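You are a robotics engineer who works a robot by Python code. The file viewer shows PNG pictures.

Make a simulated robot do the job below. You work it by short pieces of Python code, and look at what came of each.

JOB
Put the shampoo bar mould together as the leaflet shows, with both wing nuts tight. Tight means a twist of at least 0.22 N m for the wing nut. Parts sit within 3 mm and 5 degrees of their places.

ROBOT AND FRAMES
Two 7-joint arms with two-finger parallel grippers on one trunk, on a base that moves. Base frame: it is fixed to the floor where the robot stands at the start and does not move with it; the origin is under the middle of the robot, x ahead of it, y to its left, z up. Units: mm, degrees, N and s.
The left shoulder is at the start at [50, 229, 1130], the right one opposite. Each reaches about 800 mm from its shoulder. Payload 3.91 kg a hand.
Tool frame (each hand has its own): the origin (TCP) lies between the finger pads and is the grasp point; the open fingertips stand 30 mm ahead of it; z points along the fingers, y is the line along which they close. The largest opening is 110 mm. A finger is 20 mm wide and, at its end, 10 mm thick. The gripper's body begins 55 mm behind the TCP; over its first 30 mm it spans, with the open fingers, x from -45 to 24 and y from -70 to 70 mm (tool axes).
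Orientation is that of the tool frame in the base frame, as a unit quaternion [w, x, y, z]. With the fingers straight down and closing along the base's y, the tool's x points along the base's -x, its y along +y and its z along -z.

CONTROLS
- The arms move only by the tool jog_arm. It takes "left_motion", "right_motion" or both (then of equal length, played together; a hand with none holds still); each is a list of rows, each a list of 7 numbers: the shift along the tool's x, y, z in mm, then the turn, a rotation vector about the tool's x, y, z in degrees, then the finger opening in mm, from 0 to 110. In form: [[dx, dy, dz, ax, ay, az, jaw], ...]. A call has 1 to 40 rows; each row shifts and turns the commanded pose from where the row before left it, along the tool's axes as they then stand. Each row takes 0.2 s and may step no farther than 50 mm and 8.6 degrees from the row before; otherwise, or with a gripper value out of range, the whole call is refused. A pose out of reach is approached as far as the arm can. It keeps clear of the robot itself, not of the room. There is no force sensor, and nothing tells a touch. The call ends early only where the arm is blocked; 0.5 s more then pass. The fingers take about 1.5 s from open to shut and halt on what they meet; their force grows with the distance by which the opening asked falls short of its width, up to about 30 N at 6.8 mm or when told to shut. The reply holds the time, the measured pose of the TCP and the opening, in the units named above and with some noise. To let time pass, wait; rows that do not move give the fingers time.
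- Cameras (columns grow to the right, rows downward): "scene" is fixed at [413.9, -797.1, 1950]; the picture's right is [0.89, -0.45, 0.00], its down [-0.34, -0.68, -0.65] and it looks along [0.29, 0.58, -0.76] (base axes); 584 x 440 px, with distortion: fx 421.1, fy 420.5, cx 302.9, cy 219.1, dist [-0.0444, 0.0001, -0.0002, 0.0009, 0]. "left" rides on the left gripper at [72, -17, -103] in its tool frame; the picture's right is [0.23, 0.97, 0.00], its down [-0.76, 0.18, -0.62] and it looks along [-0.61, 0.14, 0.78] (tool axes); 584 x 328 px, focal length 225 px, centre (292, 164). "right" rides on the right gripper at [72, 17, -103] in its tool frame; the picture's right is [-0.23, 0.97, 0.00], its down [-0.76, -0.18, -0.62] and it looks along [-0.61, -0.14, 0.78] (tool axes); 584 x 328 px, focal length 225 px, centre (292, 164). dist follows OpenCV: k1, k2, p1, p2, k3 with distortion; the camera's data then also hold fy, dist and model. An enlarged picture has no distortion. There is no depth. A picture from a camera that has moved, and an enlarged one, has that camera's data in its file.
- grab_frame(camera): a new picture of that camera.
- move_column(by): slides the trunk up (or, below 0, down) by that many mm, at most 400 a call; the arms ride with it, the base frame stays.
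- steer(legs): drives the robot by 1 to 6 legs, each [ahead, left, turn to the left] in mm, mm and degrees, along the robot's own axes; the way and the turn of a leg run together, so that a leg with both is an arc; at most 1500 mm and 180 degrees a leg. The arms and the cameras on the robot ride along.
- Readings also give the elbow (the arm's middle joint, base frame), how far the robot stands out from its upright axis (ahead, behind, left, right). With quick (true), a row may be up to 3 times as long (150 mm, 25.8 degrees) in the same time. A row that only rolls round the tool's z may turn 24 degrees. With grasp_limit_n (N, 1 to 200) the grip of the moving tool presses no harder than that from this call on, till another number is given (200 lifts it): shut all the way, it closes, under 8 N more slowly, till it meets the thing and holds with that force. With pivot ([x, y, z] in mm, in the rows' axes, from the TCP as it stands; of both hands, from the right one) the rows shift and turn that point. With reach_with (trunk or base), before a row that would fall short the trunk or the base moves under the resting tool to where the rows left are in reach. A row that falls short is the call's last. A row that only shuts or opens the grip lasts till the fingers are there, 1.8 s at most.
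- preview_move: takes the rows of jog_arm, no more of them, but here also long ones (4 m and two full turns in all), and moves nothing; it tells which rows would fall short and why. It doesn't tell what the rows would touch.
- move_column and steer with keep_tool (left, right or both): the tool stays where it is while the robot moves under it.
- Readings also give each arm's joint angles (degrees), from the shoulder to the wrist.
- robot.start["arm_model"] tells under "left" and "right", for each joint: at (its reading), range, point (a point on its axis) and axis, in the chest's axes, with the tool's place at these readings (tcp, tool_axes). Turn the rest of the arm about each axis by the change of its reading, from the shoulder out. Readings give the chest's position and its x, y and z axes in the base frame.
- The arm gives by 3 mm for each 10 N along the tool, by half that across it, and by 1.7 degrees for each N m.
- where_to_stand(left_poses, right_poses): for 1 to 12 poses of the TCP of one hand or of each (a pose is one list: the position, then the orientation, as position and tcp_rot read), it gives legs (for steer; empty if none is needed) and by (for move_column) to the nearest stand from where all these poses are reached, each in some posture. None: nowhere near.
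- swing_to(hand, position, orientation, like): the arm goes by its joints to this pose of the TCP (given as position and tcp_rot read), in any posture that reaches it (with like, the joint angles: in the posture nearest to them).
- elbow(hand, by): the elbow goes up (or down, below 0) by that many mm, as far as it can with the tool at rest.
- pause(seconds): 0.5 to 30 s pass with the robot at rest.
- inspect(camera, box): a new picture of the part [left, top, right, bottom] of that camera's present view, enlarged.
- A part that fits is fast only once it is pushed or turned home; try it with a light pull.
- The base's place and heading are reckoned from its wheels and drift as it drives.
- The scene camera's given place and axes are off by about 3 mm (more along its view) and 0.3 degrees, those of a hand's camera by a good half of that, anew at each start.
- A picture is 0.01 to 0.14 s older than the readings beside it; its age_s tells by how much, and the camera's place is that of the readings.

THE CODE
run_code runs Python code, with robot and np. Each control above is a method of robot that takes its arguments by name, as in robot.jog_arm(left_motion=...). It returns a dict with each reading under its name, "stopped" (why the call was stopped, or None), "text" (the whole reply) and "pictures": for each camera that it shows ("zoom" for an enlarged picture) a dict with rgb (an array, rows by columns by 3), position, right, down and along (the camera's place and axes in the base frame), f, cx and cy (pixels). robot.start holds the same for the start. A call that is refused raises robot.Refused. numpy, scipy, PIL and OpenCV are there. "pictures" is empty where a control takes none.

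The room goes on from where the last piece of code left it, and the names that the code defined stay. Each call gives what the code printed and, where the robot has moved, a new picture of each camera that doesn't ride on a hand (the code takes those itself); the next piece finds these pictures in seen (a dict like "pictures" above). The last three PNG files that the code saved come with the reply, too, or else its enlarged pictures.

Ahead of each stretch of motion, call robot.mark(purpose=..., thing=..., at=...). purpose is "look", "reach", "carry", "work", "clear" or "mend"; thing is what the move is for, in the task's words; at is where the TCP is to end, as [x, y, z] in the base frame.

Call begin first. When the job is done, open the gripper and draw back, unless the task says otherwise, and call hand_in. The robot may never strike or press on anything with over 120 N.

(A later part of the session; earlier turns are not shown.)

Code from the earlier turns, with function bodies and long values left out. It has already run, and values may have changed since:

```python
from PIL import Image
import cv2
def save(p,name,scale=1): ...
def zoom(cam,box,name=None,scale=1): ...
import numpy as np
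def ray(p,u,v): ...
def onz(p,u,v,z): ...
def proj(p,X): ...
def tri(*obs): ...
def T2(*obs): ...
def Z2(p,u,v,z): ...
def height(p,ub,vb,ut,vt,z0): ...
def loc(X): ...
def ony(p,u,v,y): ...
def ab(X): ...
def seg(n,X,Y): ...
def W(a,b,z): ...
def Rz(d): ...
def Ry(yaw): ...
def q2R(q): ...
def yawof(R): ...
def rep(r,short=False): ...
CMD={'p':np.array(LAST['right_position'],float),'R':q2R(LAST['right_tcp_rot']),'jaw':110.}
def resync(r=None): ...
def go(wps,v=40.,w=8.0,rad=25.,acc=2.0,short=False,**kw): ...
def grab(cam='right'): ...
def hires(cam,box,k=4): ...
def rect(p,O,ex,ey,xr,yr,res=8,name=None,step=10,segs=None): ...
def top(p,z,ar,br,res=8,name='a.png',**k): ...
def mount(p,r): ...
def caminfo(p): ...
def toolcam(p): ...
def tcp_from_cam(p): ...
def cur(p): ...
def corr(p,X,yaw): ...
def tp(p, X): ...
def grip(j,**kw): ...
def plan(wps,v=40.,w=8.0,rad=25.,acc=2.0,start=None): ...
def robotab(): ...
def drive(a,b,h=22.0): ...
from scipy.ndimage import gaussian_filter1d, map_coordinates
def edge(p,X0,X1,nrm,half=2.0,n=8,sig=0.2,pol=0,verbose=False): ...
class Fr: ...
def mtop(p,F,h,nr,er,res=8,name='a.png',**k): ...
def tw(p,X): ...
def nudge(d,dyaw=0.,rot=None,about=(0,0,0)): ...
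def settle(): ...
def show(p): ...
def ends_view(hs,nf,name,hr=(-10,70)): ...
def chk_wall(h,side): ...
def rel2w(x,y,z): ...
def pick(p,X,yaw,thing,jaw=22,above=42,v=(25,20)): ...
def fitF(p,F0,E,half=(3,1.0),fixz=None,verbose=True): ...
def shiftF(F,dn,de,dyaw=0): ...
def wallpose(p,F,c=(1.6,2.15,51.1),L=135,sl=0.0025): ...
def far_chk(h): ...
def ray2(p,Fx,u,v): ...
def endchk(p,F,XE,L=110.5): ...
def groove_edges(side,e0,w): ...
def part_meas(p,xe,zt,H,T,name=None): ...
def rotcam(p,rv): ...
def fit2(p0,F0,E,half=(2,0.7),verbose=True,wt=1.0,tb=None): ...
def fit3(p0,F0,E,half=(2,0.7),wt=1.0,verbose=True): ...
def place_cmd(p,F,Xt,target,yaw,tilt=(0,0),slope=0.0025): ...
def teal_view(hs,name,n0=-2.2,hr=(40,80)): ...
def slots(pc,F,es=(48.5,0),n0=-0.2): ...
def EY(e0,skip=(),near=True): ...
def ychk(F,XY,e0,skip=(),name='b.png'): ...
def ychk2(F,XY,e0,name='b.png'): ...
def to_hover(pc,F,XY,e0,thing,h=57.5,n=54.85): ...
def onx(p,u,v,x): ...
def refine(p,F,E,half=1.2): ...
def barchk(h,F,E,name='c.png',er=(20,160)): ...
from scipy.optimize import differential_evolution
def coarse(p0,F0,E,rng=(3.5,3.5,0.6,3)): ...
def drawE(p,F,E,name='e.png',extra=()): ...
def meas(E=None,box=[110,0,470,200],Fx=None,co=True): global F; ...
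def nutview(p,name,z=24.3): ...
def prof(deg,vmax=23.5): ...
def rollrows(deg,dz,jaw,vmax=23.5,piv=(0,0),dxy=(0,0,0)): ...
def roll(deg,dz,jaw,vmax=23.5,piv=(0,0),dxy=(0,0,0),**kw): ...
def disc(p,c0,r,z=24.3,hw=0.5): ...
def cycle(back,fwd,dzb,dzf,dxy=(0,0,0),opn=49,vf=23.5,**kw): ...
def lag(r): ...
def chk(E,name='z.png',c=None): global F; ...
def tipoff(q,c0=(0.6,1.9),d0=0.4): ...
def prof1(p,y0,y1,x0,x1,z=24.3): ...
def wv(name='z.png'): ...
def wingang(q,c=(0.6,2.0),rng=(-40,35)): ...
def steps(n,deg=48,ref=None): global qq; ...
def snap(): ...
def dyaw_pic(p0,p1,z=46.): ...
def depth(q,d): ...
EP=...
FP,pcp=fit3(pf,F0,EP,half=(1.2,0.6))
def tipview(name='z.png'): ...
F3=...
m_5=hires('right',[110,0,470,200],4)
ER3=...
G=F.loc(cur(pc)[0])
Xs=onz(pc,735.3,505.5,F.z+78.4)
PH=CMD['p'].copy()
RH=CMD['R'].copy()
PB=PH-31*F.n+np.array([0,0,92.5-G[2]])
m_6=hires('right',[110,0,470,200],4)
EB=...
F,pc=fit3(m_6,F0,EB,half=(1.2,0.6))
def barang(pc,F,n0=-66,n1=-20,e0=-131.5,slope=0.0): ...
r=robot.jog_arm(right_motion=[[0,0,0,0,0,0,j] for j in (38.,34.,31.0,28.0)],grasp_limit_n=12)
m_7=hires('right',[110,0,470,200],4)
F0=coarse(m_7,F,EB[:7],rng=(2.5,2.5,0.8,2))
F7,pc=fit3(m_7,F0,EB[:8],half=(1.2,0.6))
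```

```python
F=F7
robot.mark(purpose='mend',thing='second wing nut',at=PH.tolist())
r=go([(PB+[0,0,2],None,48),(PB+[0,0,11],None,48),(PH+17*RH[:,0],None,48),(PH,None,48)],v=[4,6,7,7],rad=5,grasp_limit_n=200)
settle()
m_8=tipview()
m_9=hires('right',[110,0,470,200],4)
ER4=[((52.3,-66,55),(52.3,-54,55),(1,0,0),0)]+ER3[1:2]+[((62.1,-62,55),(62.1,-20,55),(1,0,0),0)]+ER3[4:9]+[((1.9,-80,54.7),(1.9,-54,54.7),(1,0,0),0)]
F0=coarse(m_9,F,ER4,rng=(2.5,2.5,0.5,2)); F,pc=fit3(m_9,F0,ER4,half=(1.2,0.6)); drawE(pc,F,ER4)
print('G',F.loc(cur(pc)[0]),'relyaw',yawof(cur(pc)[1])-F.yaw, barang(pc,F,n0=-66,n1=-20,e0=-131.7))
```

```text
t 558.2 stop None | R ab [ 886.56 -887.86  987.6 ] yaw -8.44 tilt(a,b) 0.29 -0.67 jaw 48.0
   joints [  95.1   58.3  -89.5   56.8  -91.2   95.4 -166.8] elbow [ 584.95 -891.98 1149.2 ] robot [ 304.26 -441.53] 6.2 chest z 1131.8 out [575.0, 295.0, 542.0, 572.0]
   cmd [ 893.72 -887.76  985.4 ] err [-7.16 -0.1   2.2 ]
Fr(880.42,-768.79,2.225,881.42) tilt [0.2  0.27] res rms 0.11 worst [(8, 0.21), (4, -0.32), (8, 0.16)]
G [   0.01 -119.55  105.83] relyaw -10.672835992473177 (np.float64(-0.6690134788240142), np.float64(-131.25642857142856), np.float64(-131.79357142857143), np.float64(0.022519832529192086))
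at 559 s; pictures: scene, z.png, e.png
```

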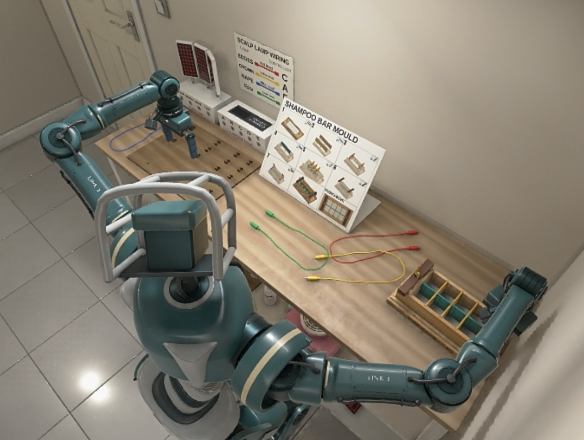

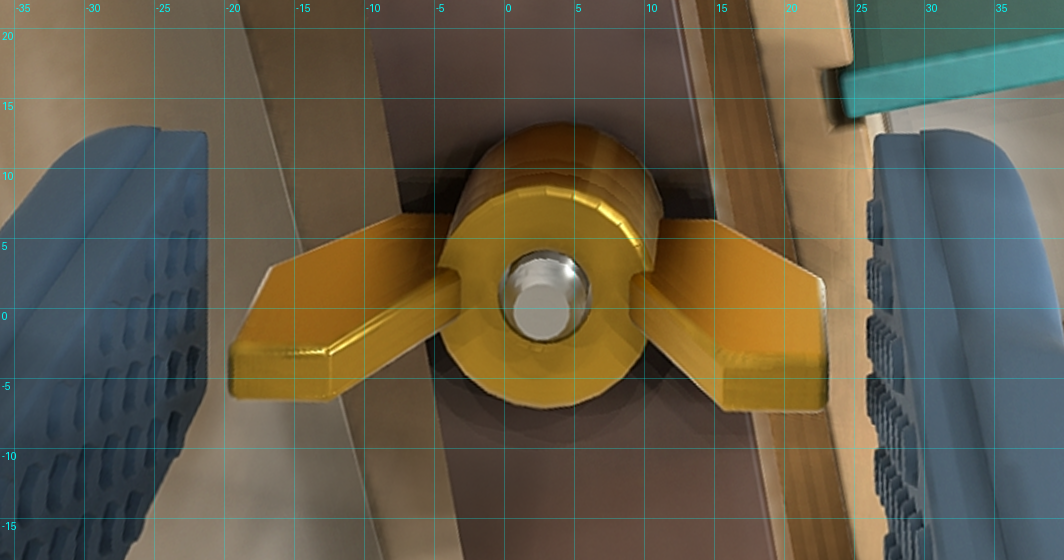

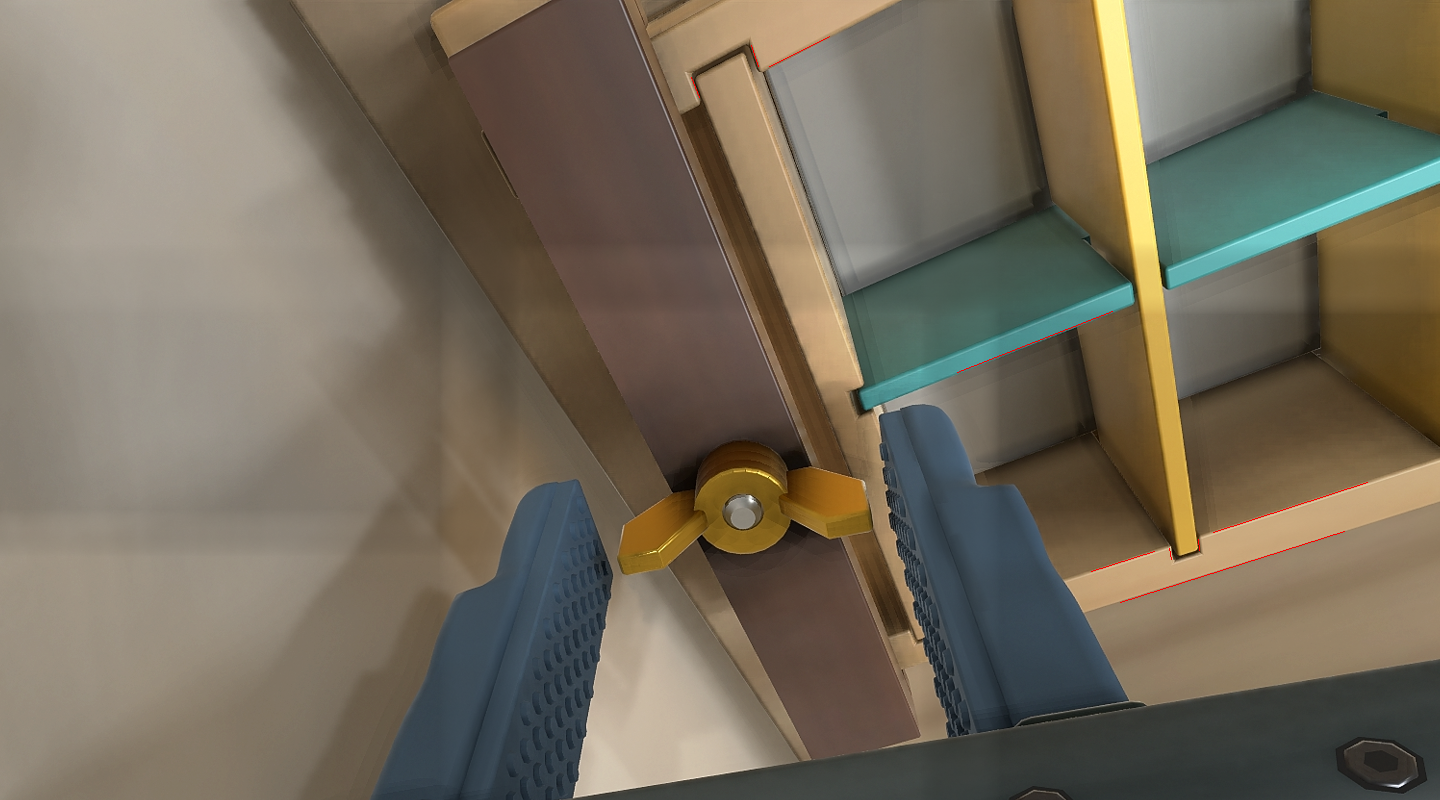

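```python
robot.mark(purpose='work',thing='second wing nut',at=CMD['p'].tolist())
P,R=nudge(-0.8*CMD['R'][:,0]+0.6*CMD['R'][:,1])
r=robot.jog_arm(right_motion=[[-0.8,0.6,0,0,0,0,43.],[0,0,0,0,0,0,0.]]); CMD.update(p=P,jaw=0.); rep(r,True)
r=roll(132,0.37,0,vmax=11)
r=settle(); lag(r)
m_10=tipview()
m_11=hires('right',[110,0,470,200],4); Image.fromarray(m_11['rgb']).save('e.png')
mtop(m_11,F,66.5,(-80,80),(-150,-40),6,'a.png')
```

```text
t 559.6 stop None | R ab [ 886.65 -888.44  986.5 ] yaw -8.44 tilt(a,b) 0.29 -0.67 jaw 38.9
t 562.8 stop None | R ab [ 886.82 -888.29  985.9 ] yaw -140.25 tilt(a,b) -0.50 -0.54 jaw 38.9
   j [95.5, 57.7, -90.1, 55.8, -90.7, 95.9, -35.3] lag yaw -0.75 err [-7.77 -1.02  0.87]
   j [95.5, 57.6, -90.1, 55.8, -90.7, 96.0, -35.1] lag yaw -1.06 err [-7.77 -1.02  0.87]
at 563 s; pictures: scene, z.png, e.png, a.png
```

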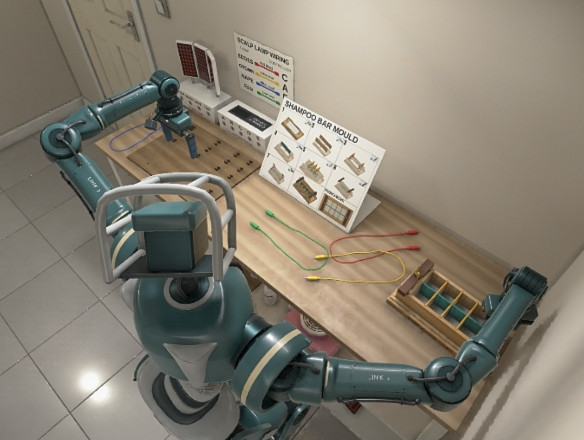

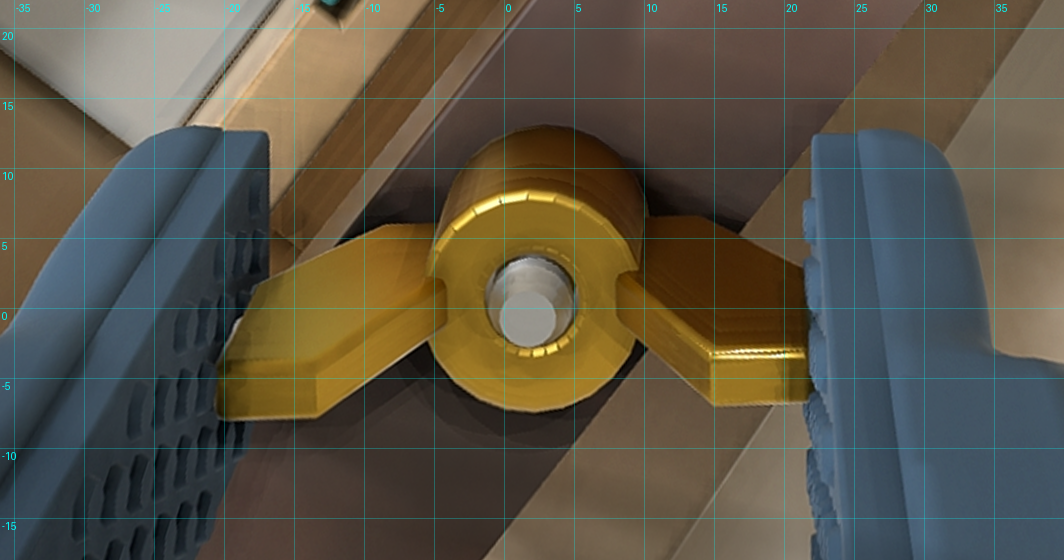

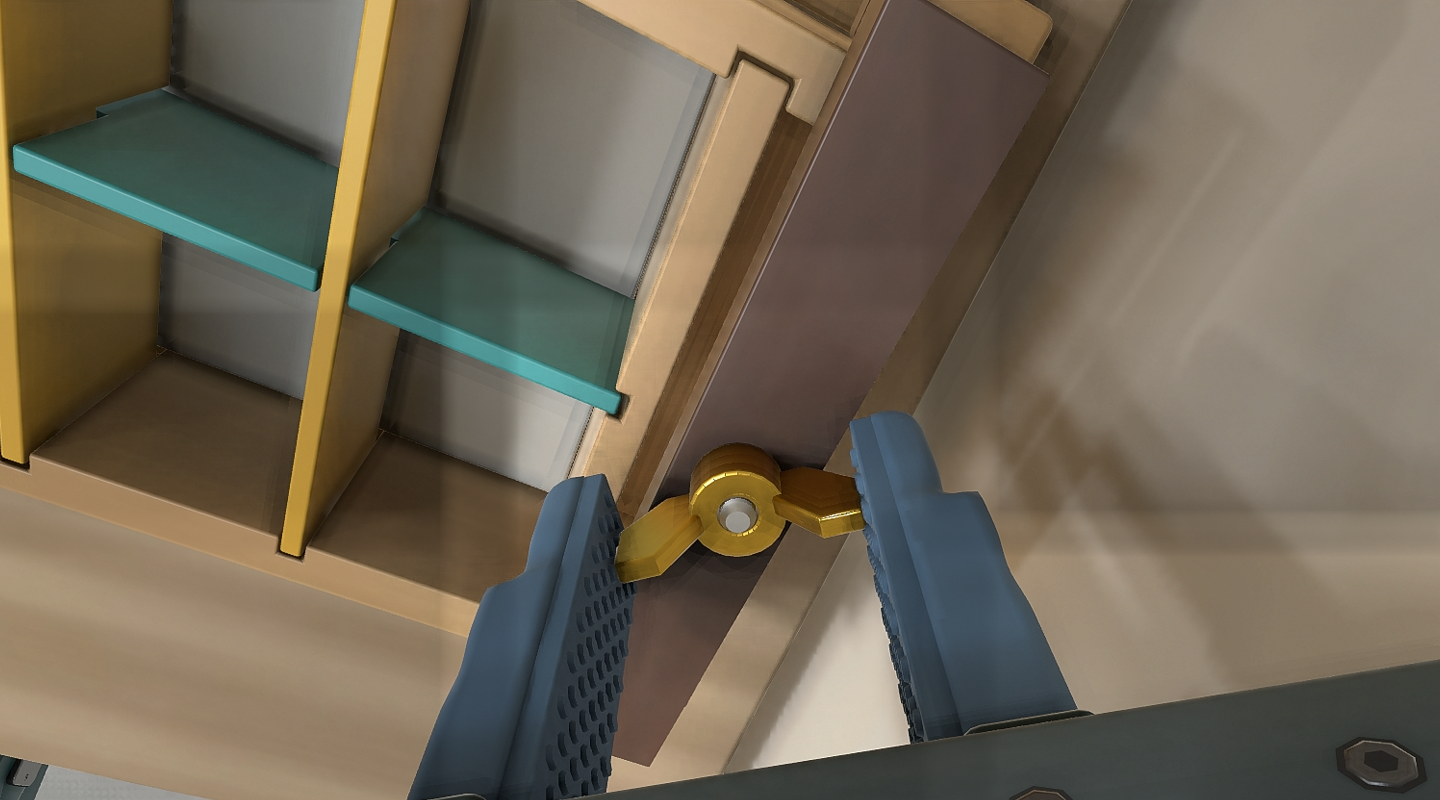

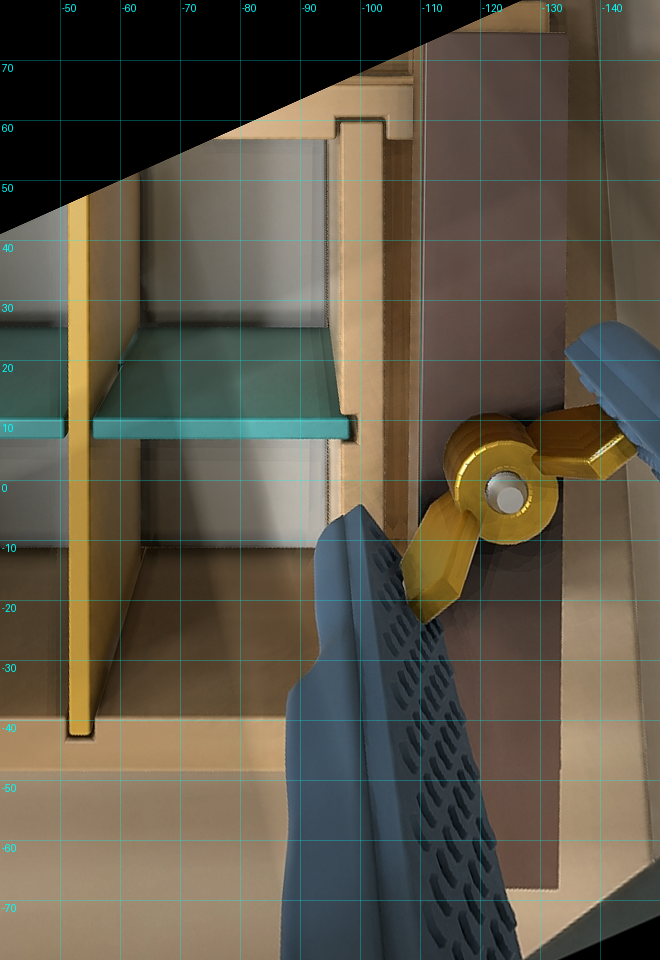

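```python
r=roll(20,0.05,0,vmax=5)
r=settle(); l0=lag(r); print(r['right_opening'])
m_12=tipview(); pa=snap()
m_13=hires('right',[110,0,470,200],4)
EQ3=[((52.3,-90,55),(52.3,-56,55),(1,0,0),0)]+groove_edges(-1,-48.5,5)+groove_edges(-1,0,5)+groove_edges(1,-99,9)+[((-52.3,-44,55),(-52.3,-8,55),(1,0,0),0),((-62.2,-44,55),(-62.2,-4,55),(1,0,0),0)]
F0=coarse(m_13,F3,EQ3,rng=(3,3,0.8,2)); F,pc=fit3(m_13,F0,EQ3,half=(1.2,0.6)); drawE(pc,F,EQ3)
print('G',F.loc(cur(pc)[0]),'relyaw',yawof(cur(pc)[1])-F.yaw, barang(pc,F,n0=25,n1=64,e0=-131.9))
```

```text
t 564.7 stop None | R ab [ 888.23 -888.    985.5 ] yaw -159.70 tilt(a,b) 0.11 -0.57 jaw 38.6
   j [96.0, 57.8, -91.4, 56.1, -90.0, 94.8, -15.6] lag yaw -0.20 err [-6.36 -0.72  0.52]
   j [96.0, 57.8, -91.4, 56.1, -90.0, 94.8, -15.4] lag yaw -0.56 err [-6.36 -0.72  0.52]
38.3
Fr(881.79,-770.66,2.231,881.65) tilt [-0.04 -0.45] res rms 0.10 worst [(2, -0.54), (2, -0.49), (4, -0.52)]
G [   3.1  -118.84  104.86] relyaw -162.22194180978414 (np.float64(-1.3811892731632336), np.float64(-131.83467213114756), np.float64(-132.775), np.float64(0.10757369124208967))
at 565 s; pictures: scene, z.png, e.png
```

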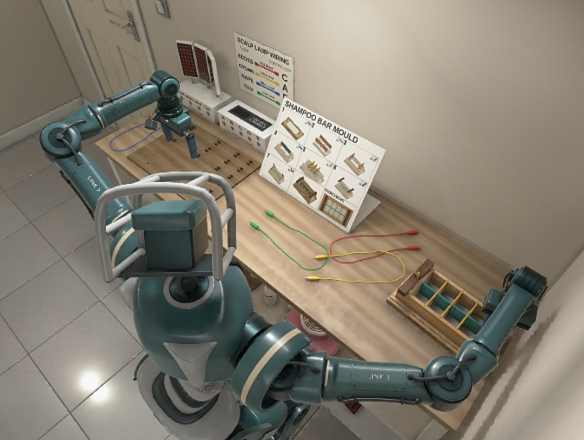

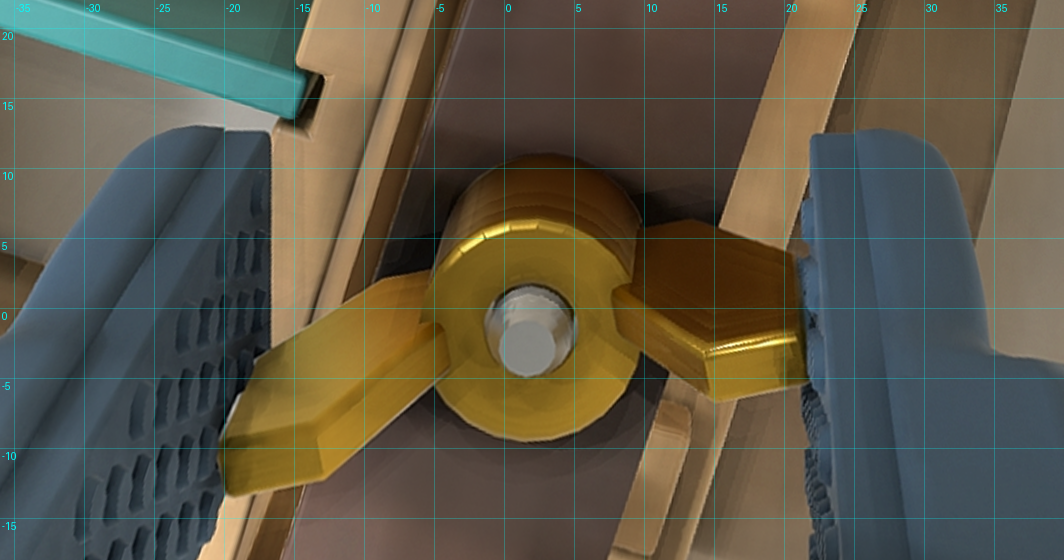

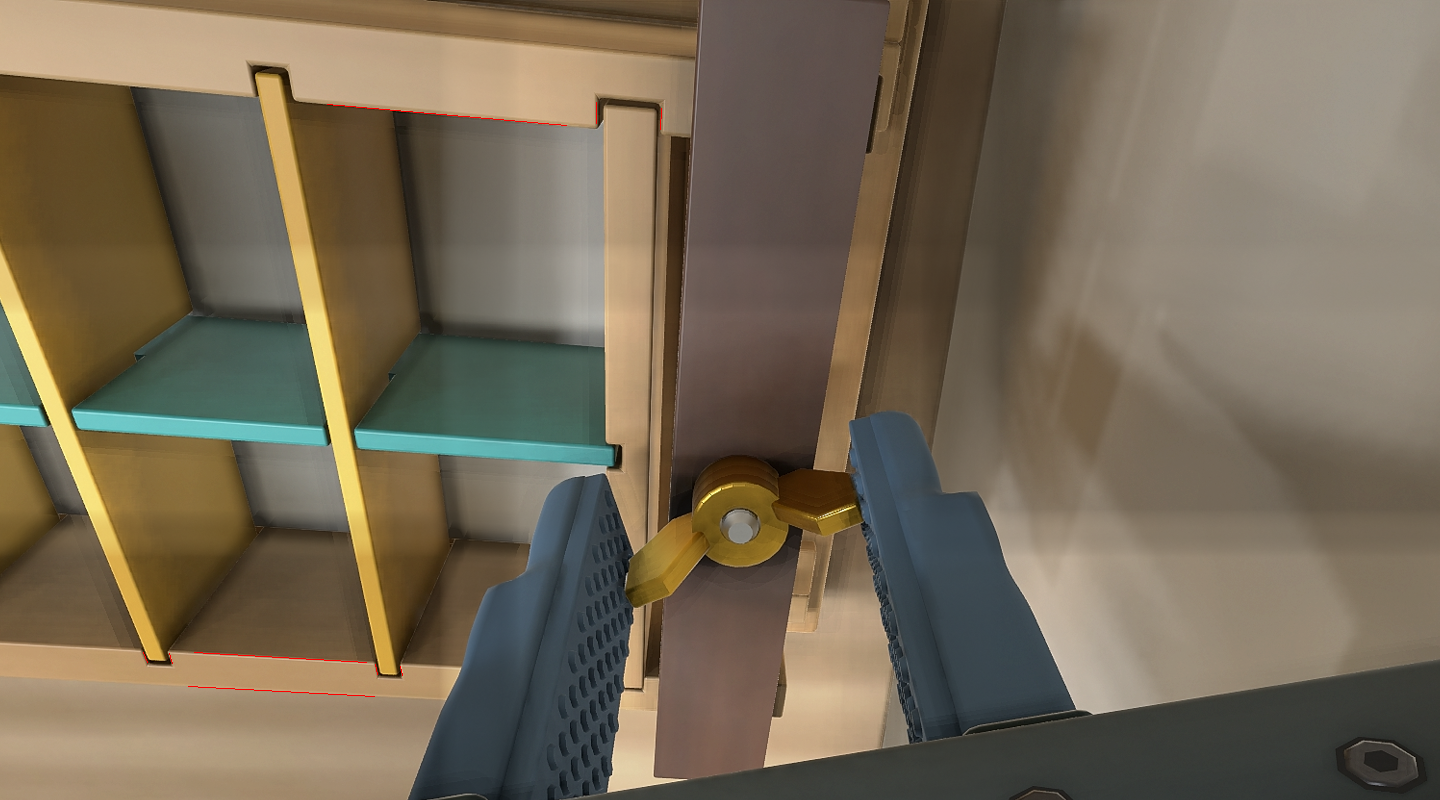

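```python
r=grip(50); r=settle(); l1=lag(r)
pb=snap(); print('release',dyaw_pic(pa,pb,z=50.),l0-l1)
m_14=tipview()
m_15=hires('right',[110,0,470,200],4)
F0=coarse(m_15,F,EQ3,rng=(3,3,0.8,2)); F,pc=fit3(m_15,F0,EQ3,half=(1.2,0.6))
print('G',F.loc(cur(pc)[0]),'relyaw',yawof(cur(pc)[1])-F.yaw, barang(pc,F,n0=25,n1=64,e0=-131.9))
mtop(pc,F,86.5,(-20,20),(-145,-95),20,'a.png',step=5)
mtop(pc,F,66.5,(-80,80),(-150,-40),6,'e.png')
```

```text
t 565.7 stop None | R ab [ 886.9 -889.4  987. ] yaw -160.42 tilt(a,b) 0.10 -0.69 jaw 49.7
   j [96.0, 57.8, -91.4, 56.1, -90.0, 94.8, -15.2] lag yaw -0.92 err [-7.7  -1.91  2.02]
release (np.float32(0.29090437), 0.9823352426648667) 0.3622942920960668
Fr(881.08,-771.91,2.222,883.06) tilt [-0.02 -0.44] res rms 0.09 worst [(2, -0.57), (2, -0.47), (8, 0.13)]
G [   3.14 -119.23  105.07] relyaw -162.52393173224988 (np.float64(-0.5484556669882191), np.float64(-131.99333333333334), np.float64(-132.36666666666667), np.float64(0.02380476142847618))
at 566 s; pictures: scene, z.png, a.png, e.png
```

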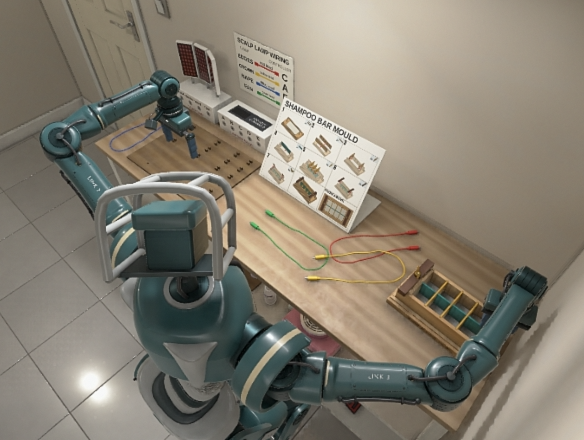

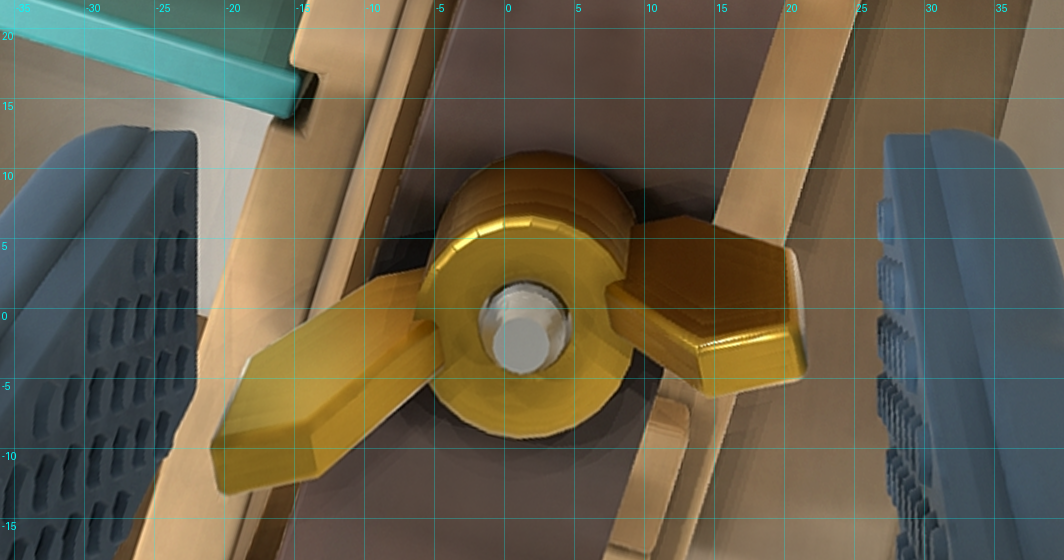

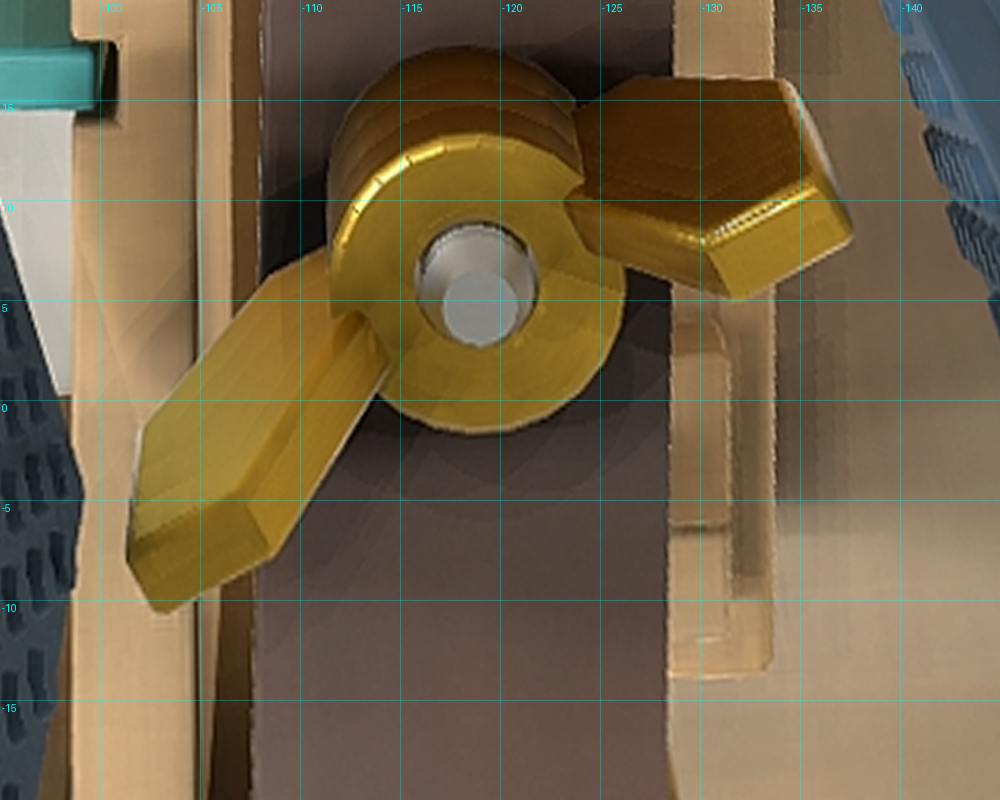

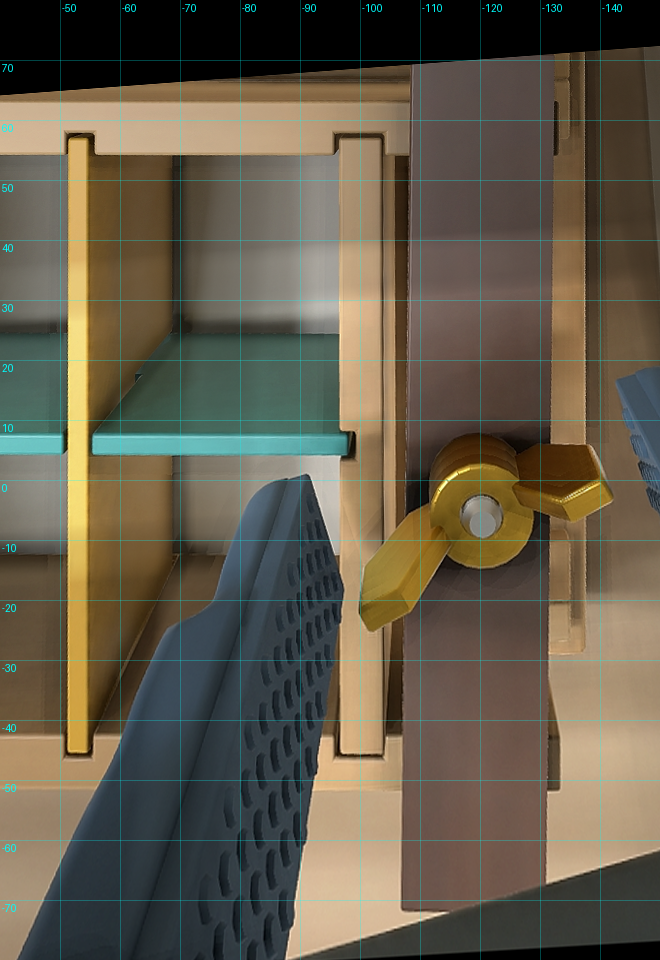

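```python
robot.mark(purpose='mend',thing='second wing nut',at=(CMD['p']-3.2*F.n-0.5*F.e+[0,0,-1.5]).tolist())
r=roll(-77.5,1.5,50,vmax=14,dxy=-3.2*F.n-0.5*F.e)
settle()
qq=wv('z.png'); print(wingang(qq,rng=(-45,0)))
m_16=hires('right',[110,0,470,200],4)
F0=coarse(m_16,FP,EP,rng=(3,3,0.8,2)); F,pc=fit3(m_16,F0,EP,half=(1.2,0.6)); drawE(pc,F,EP)
print('G',F.loc(cur(pc)[0]),'relyaw',yawof(cur(pc)[1])-F.yaw)
```

```text
t 568.2 stop None | R ab [ 884.23 -889.62  985.2 ] yaw -82.67 tilt(a,b) 0.15 -0.75 jaw 49.7
   j [94.9, 58.7, -89.6, 57.6, -91.1, 95.2, -92.1] lag yaw -0.67 err [-7.18 -1.72  1.72]
(array([-30.33,  -0.32,   0.43,   1.5 ]), np.float64(7.642821788787842))
Fr(882.82,-770.10,2.251,881.99) tilt [ 0.4  -0.14] res rms 0.10 worst [(4, 0.45), (4, 0.41), (5, -0.4)]
G [  -0.69 -118.9   104.52] relyaw -85.18949310078386
at 569 s; pictures: scene, z.png, e.png
```

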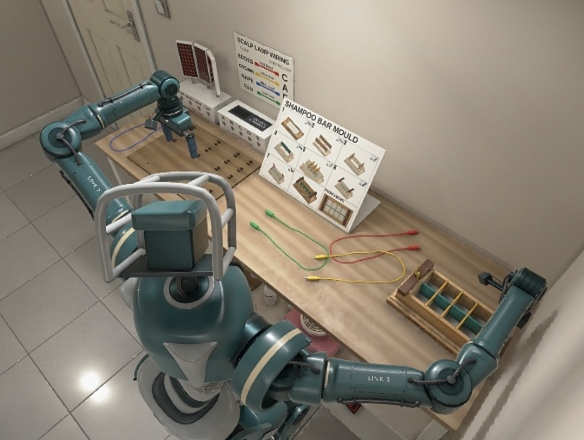

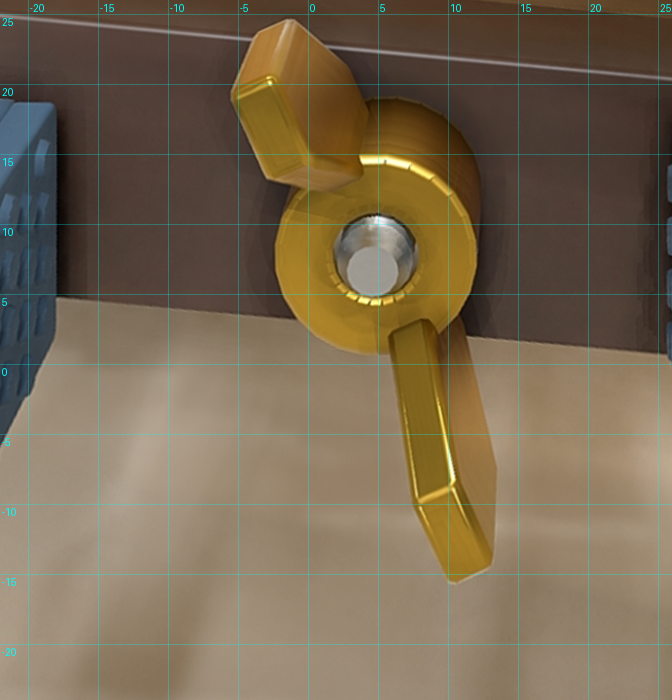

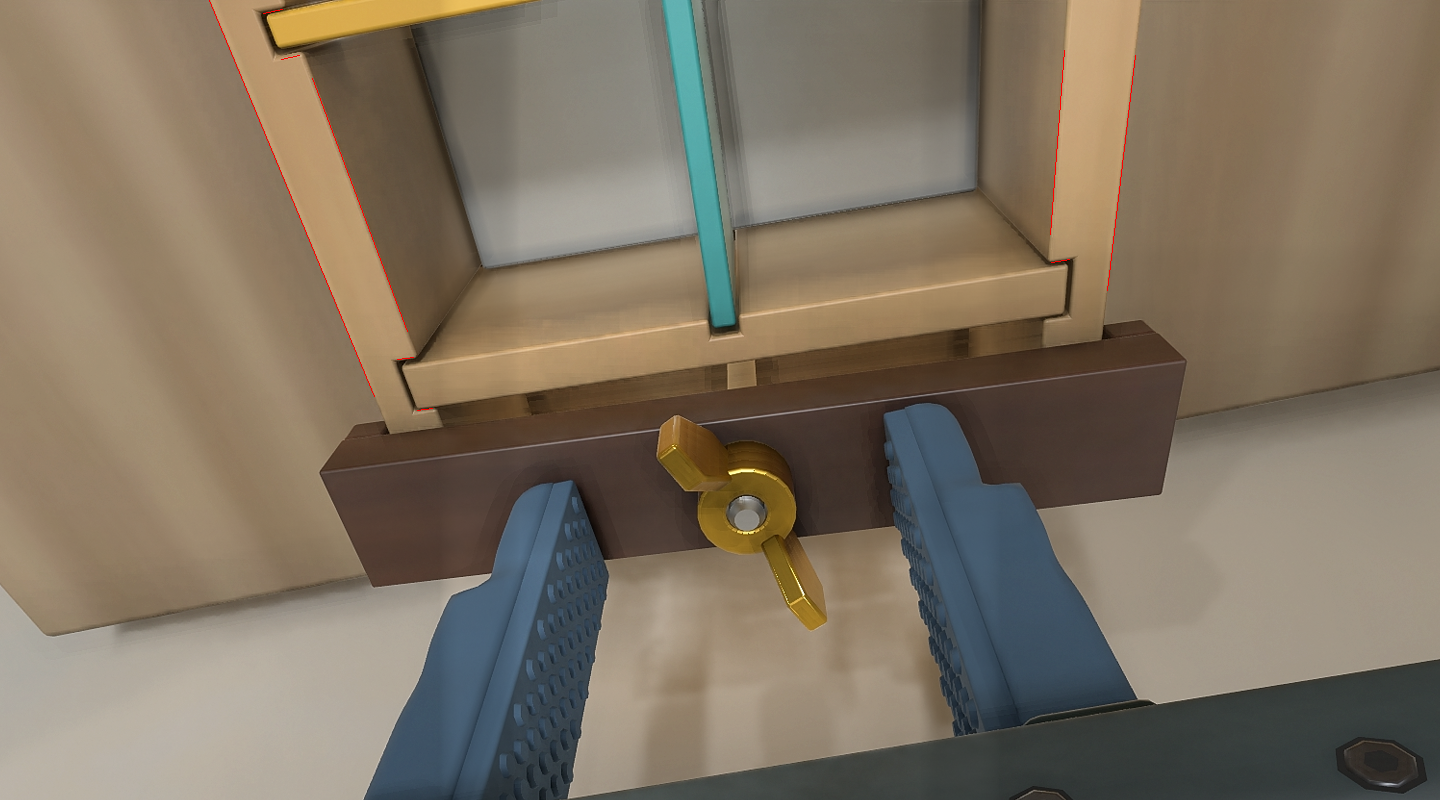

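```python
robot.mark(purpose='work',thing='second wing nut',at=CMD['p'].tolist())
P,R=nudge(-0.4*CMD['R'][:,0]+1.2*CMD['R'][:,1]+np.array([0,0,-1.0]))
r=robot.jog_arm(right_motion=[[-0.4,1.2,1.0,0,0,0,32.],[0,0,0,0,0,0,0.]],grasp_limit_n=18); CMD.update(p=P,jaw=0.); rep(r,True); lag(r)
r=roll(14,0.03,0,vmax=4)
r=settle(); l0=lag(r); print(r['right_opening'])
qq=wv('z.png')
def wingang2(q,rng=(-45,0),dz=3.0):
    T=dict(q); 
    g=cv2.GaussianBlur(q['rgb'].astype(np.float32),(0,0),1.2); T=toolcam(q)
    mag=np.sqrt(np.sqrt((cv2.Sobel(g,cv2.CV_32F,1,0)**2+cv2.Sobel(g,cv2.CV_32F,0,1)**2).sum(2)))
    L=[]
    for s in (-1,1):
        for t in (-1.7,1.7):
            L+=[(s*r_,t,14.3) for r_ in np.linspace(13,19.3,10)]+[(s*(6.2+6.6*u),t,24.3-10*u) for u in np.linspace(0,1,10)]
        L+=[(s*19.5,t,14.4) for t in np.linspace(-1.5,1.5,5)]
    L=np.array(L)
    def f(x):
        a=np.radians(x[0]); X=np.c_[0.6+x[1]+L[:,0]*np.cos(a)-L[:,1]*np.sin(a),2+x[2]+L[:,0]*np.sin(a)+L[:,1]*np.cos(a),L[:,2]+x[3]]
        uv=proj(T,X)-0.5; return -map_coordinates(mag,[uv[:,1],uv[:,0]],order=1).mean()
    s=differential_evolution(f,[rng,(-2.5,2.5),(-1.5,1.8),(dz-2,dz+2)],seed=1,popsize=40,maxiter=100,tol=1e-3); return s.x,-s.fun
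print(wingang2(qq)); pa=snap()
```

```text
t 570.5 stop None | R ab [ 885.85 -888.55  984.6 ] yaw -82.93 tilt(a,b) 0.22 -0.85 jaw 14.1
   j [94.8, 58.4, -89.5, 57.0, -91.1, 95.0, -92.2] lag yaw -0.93 err [-6.8  -0.42  2.12]
t 572.0 stop None | R ab [ 885.81 -888.1   984.6 ] yaw -96.06 tilt(a,b) -0.04 -0.83 jaw 15.1
   j [94.6, 58.3, -89.2, 57.0, -91.3, 95.3, -79.1] lag yaw -0.06 err [-6.84  0.03  2.15]
   j [94.6, 58.4, -89.2, 57.0, -91.3, 95.3, -78.9] lag yaw -0.15 err [-6.84  0.03  2.15]
15.2
(array([-6.53, -0.07,  1.8 ,  2.72]), np.float64(7.555012226104736))
at 572 s; pictures: scene, z.png
```

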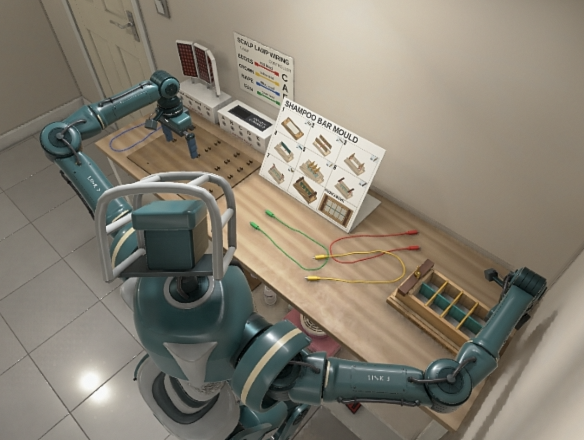

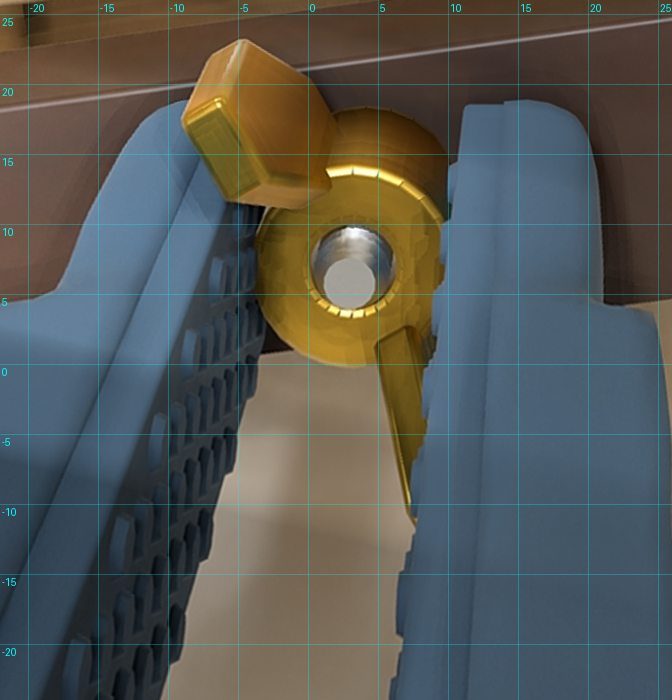

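```python
robot.mark(purpose='clear',thing='second wing nut',at=(CMD['p']+[0,0,60]).tolist())
r=grip(42); r=settle(); l1=lag(r)
pb=snap(); print('release',dyaw_pic(pa,pb,z=49.),l0-l1)
m_17=hires('right',[110,0,470,200],4)
F0=coarse(m_17,F,EP,rng=(3,3,0.8,2)); F,pc=fit3(m_17,F0,EP,half=(1.2,0.6)); drawE(pc,F,EP)
print('G',F.loc(cur(pc)[0]),'relyaw',yawof(cur(pc)[1])-F.yaw, barang(pc,F,n0=-66,n1=66,e0=-107.8))
mtop(pc,F,86.5,(-20,20),(-145,-95),20,'a.png',step=5)
mtop(pc,F,66.5,(-80,80),(-150,-40),6,'z.png')
```

```text
t 573.2 stop None | R ab [ 885.38 -888.9   984.4 ] yaw -96.73 tilt(a,b) -0.00 -0.67 jaw 42.0
   j [94.6, 58.4, -89.2, 56.9, -91.3, 95.3, -78.5] lag yaw -0.73 err [-7.1  -0.62  2.05]
release (np.float32(0.5191022), 0.9720021118319998) 0.5718643129402494
Fr(883.60,-770.27,2.186,882.29) tilt [ 0.35 -0.23] res rms 0.12 worst [(0, 0.36), (4, 0.46), (4, 0.41)]
G [   0.94 -119.18  103.28] relyaw -98.86417608720383 (np.float64(-0.4398377480325846), np.float64(-107.44333333333333), np.float64(-108.45666666666666), np.float64(0.2255363976538305))
at 574 s; pictures: scene, e.png, a.png, z.png
```

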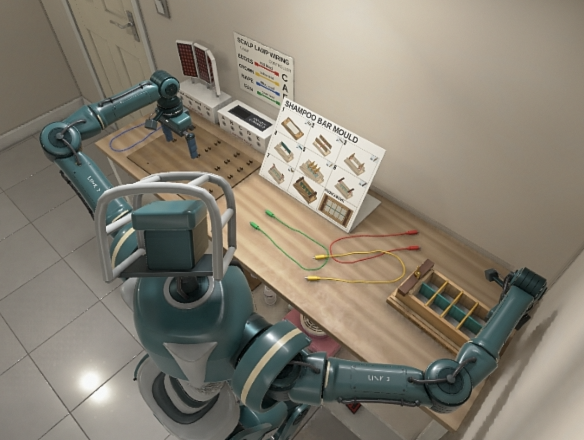

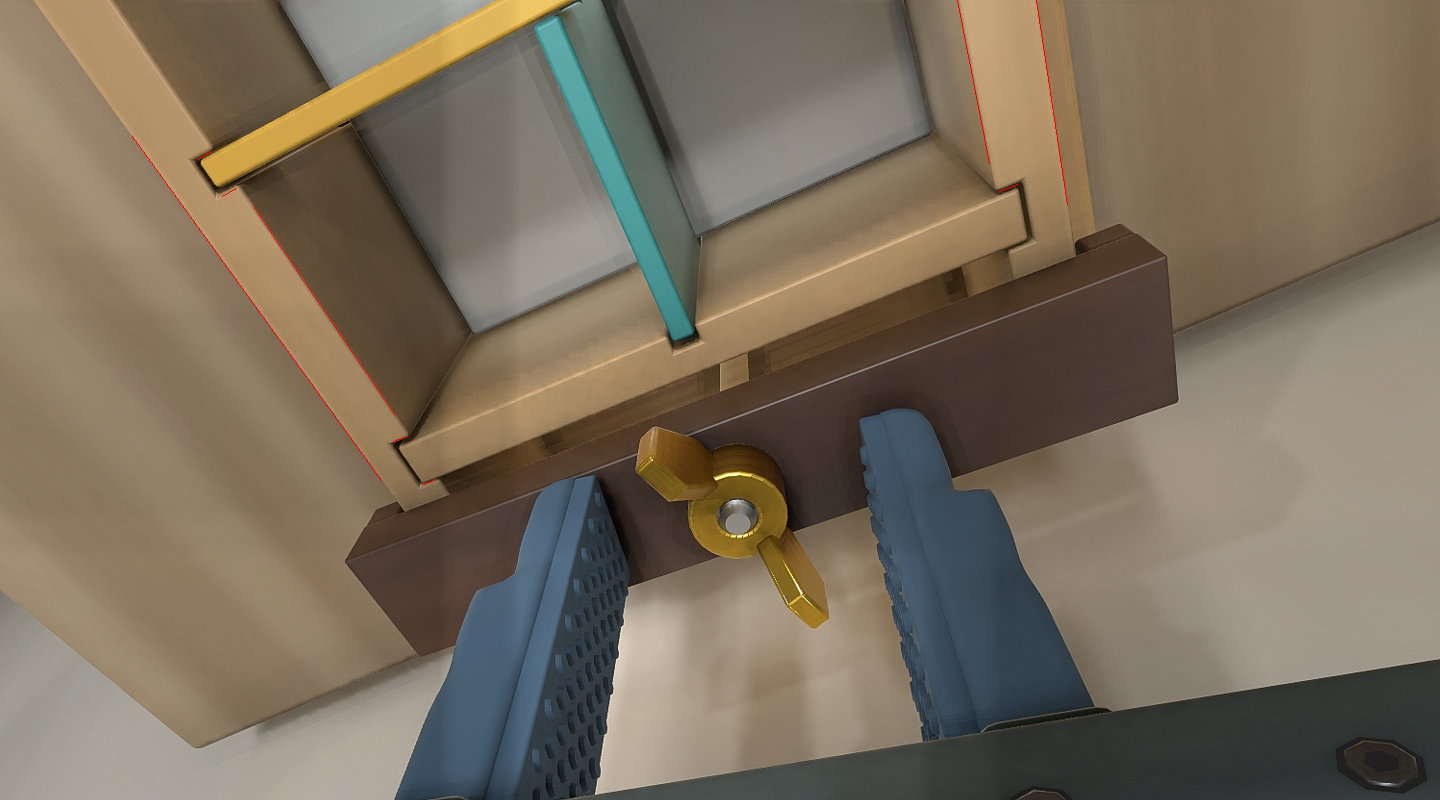

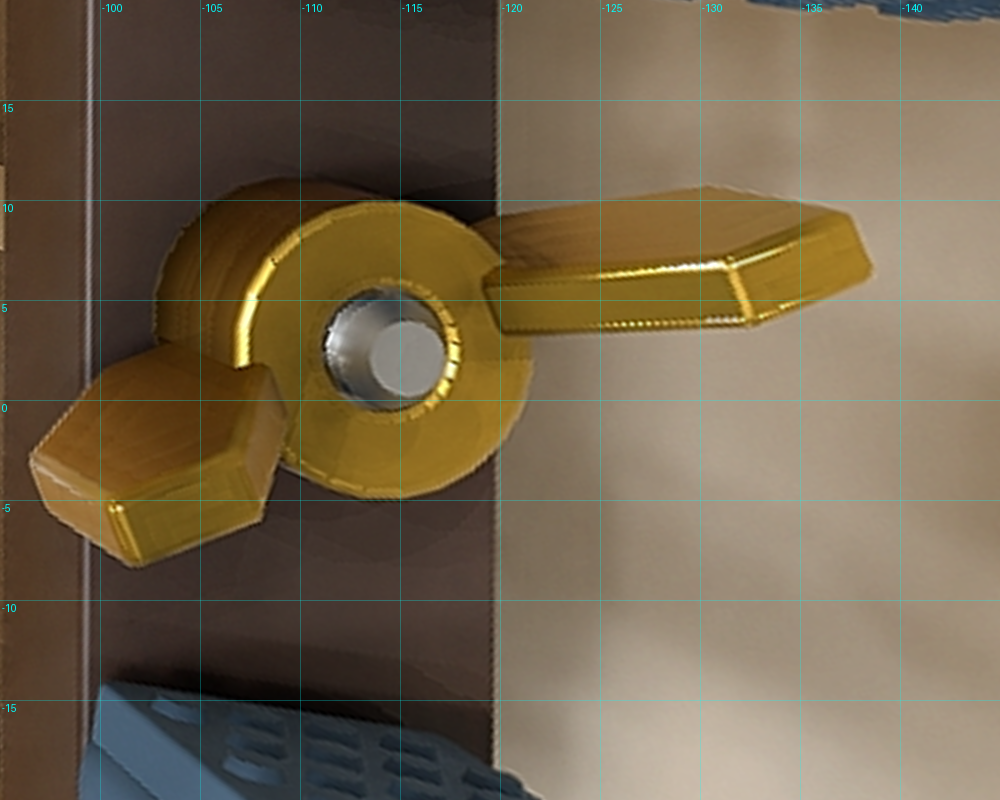

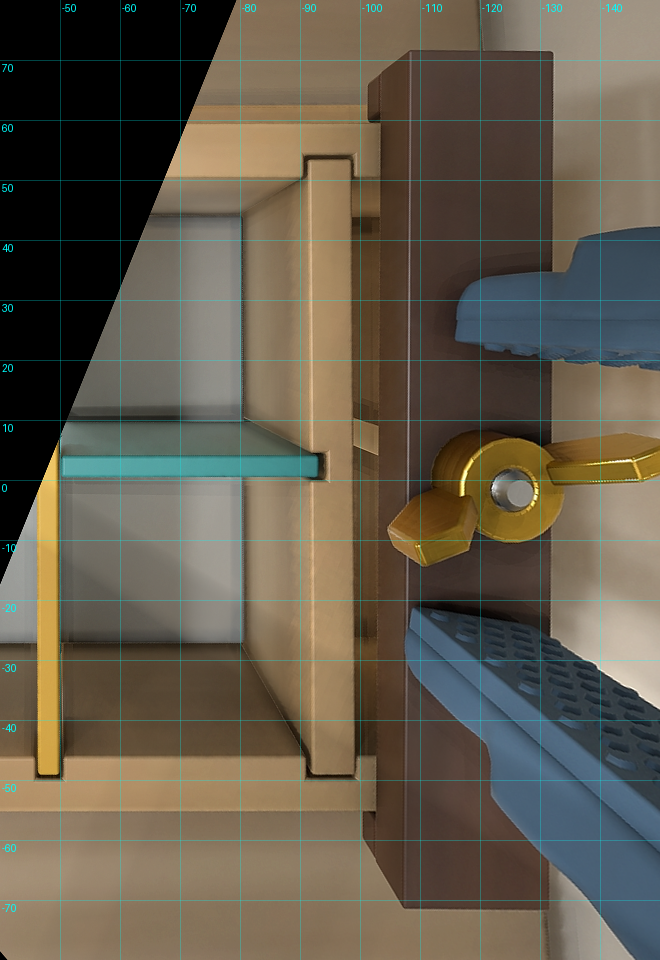

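```python
Pend=W(765,-545,1120)
robot.mark(purpose='clear',thing='shampoo bar mould',at=Pend.tolist())
r=go([(CMD['p']+[0,0,62],None,42),(Pend,None,80)],v=[22,42],rad=35,grasp_limit_n=200)
settle()
fin=hires('right',[250,40,584,230],4); Image.fromarray(fin['rgb']).save('z.png')
zn=hires('scene',[380,245,520,385],6); Image.fromarray(zn['rgb']).save('e.png')
mtop(fin,F,66.5,(-90,90),(20,170),6,'a.png')
```

```text
t 577.1 stop None | R ab [ 763.54 -542.32 1118.2 ] yaw -96.89 tilt(a,b) 0.15 -0.71 jaw 80.0
   joints [112.6  37.  -87.7  96.1 -70.4 104.2 -15.1] elbow [ 639.71 -802.9  1231.7 ] robot [ 304.26 -441.53] 6.2 chest z 1132.3 out [503.0, 295.0, 542.0, 461.0]
   cmd [ 765. -545. 1120.] err [-1.46  2.68 -1.8 ]
at 578 s; pictures: scene, z.png, e.png, a.png
```

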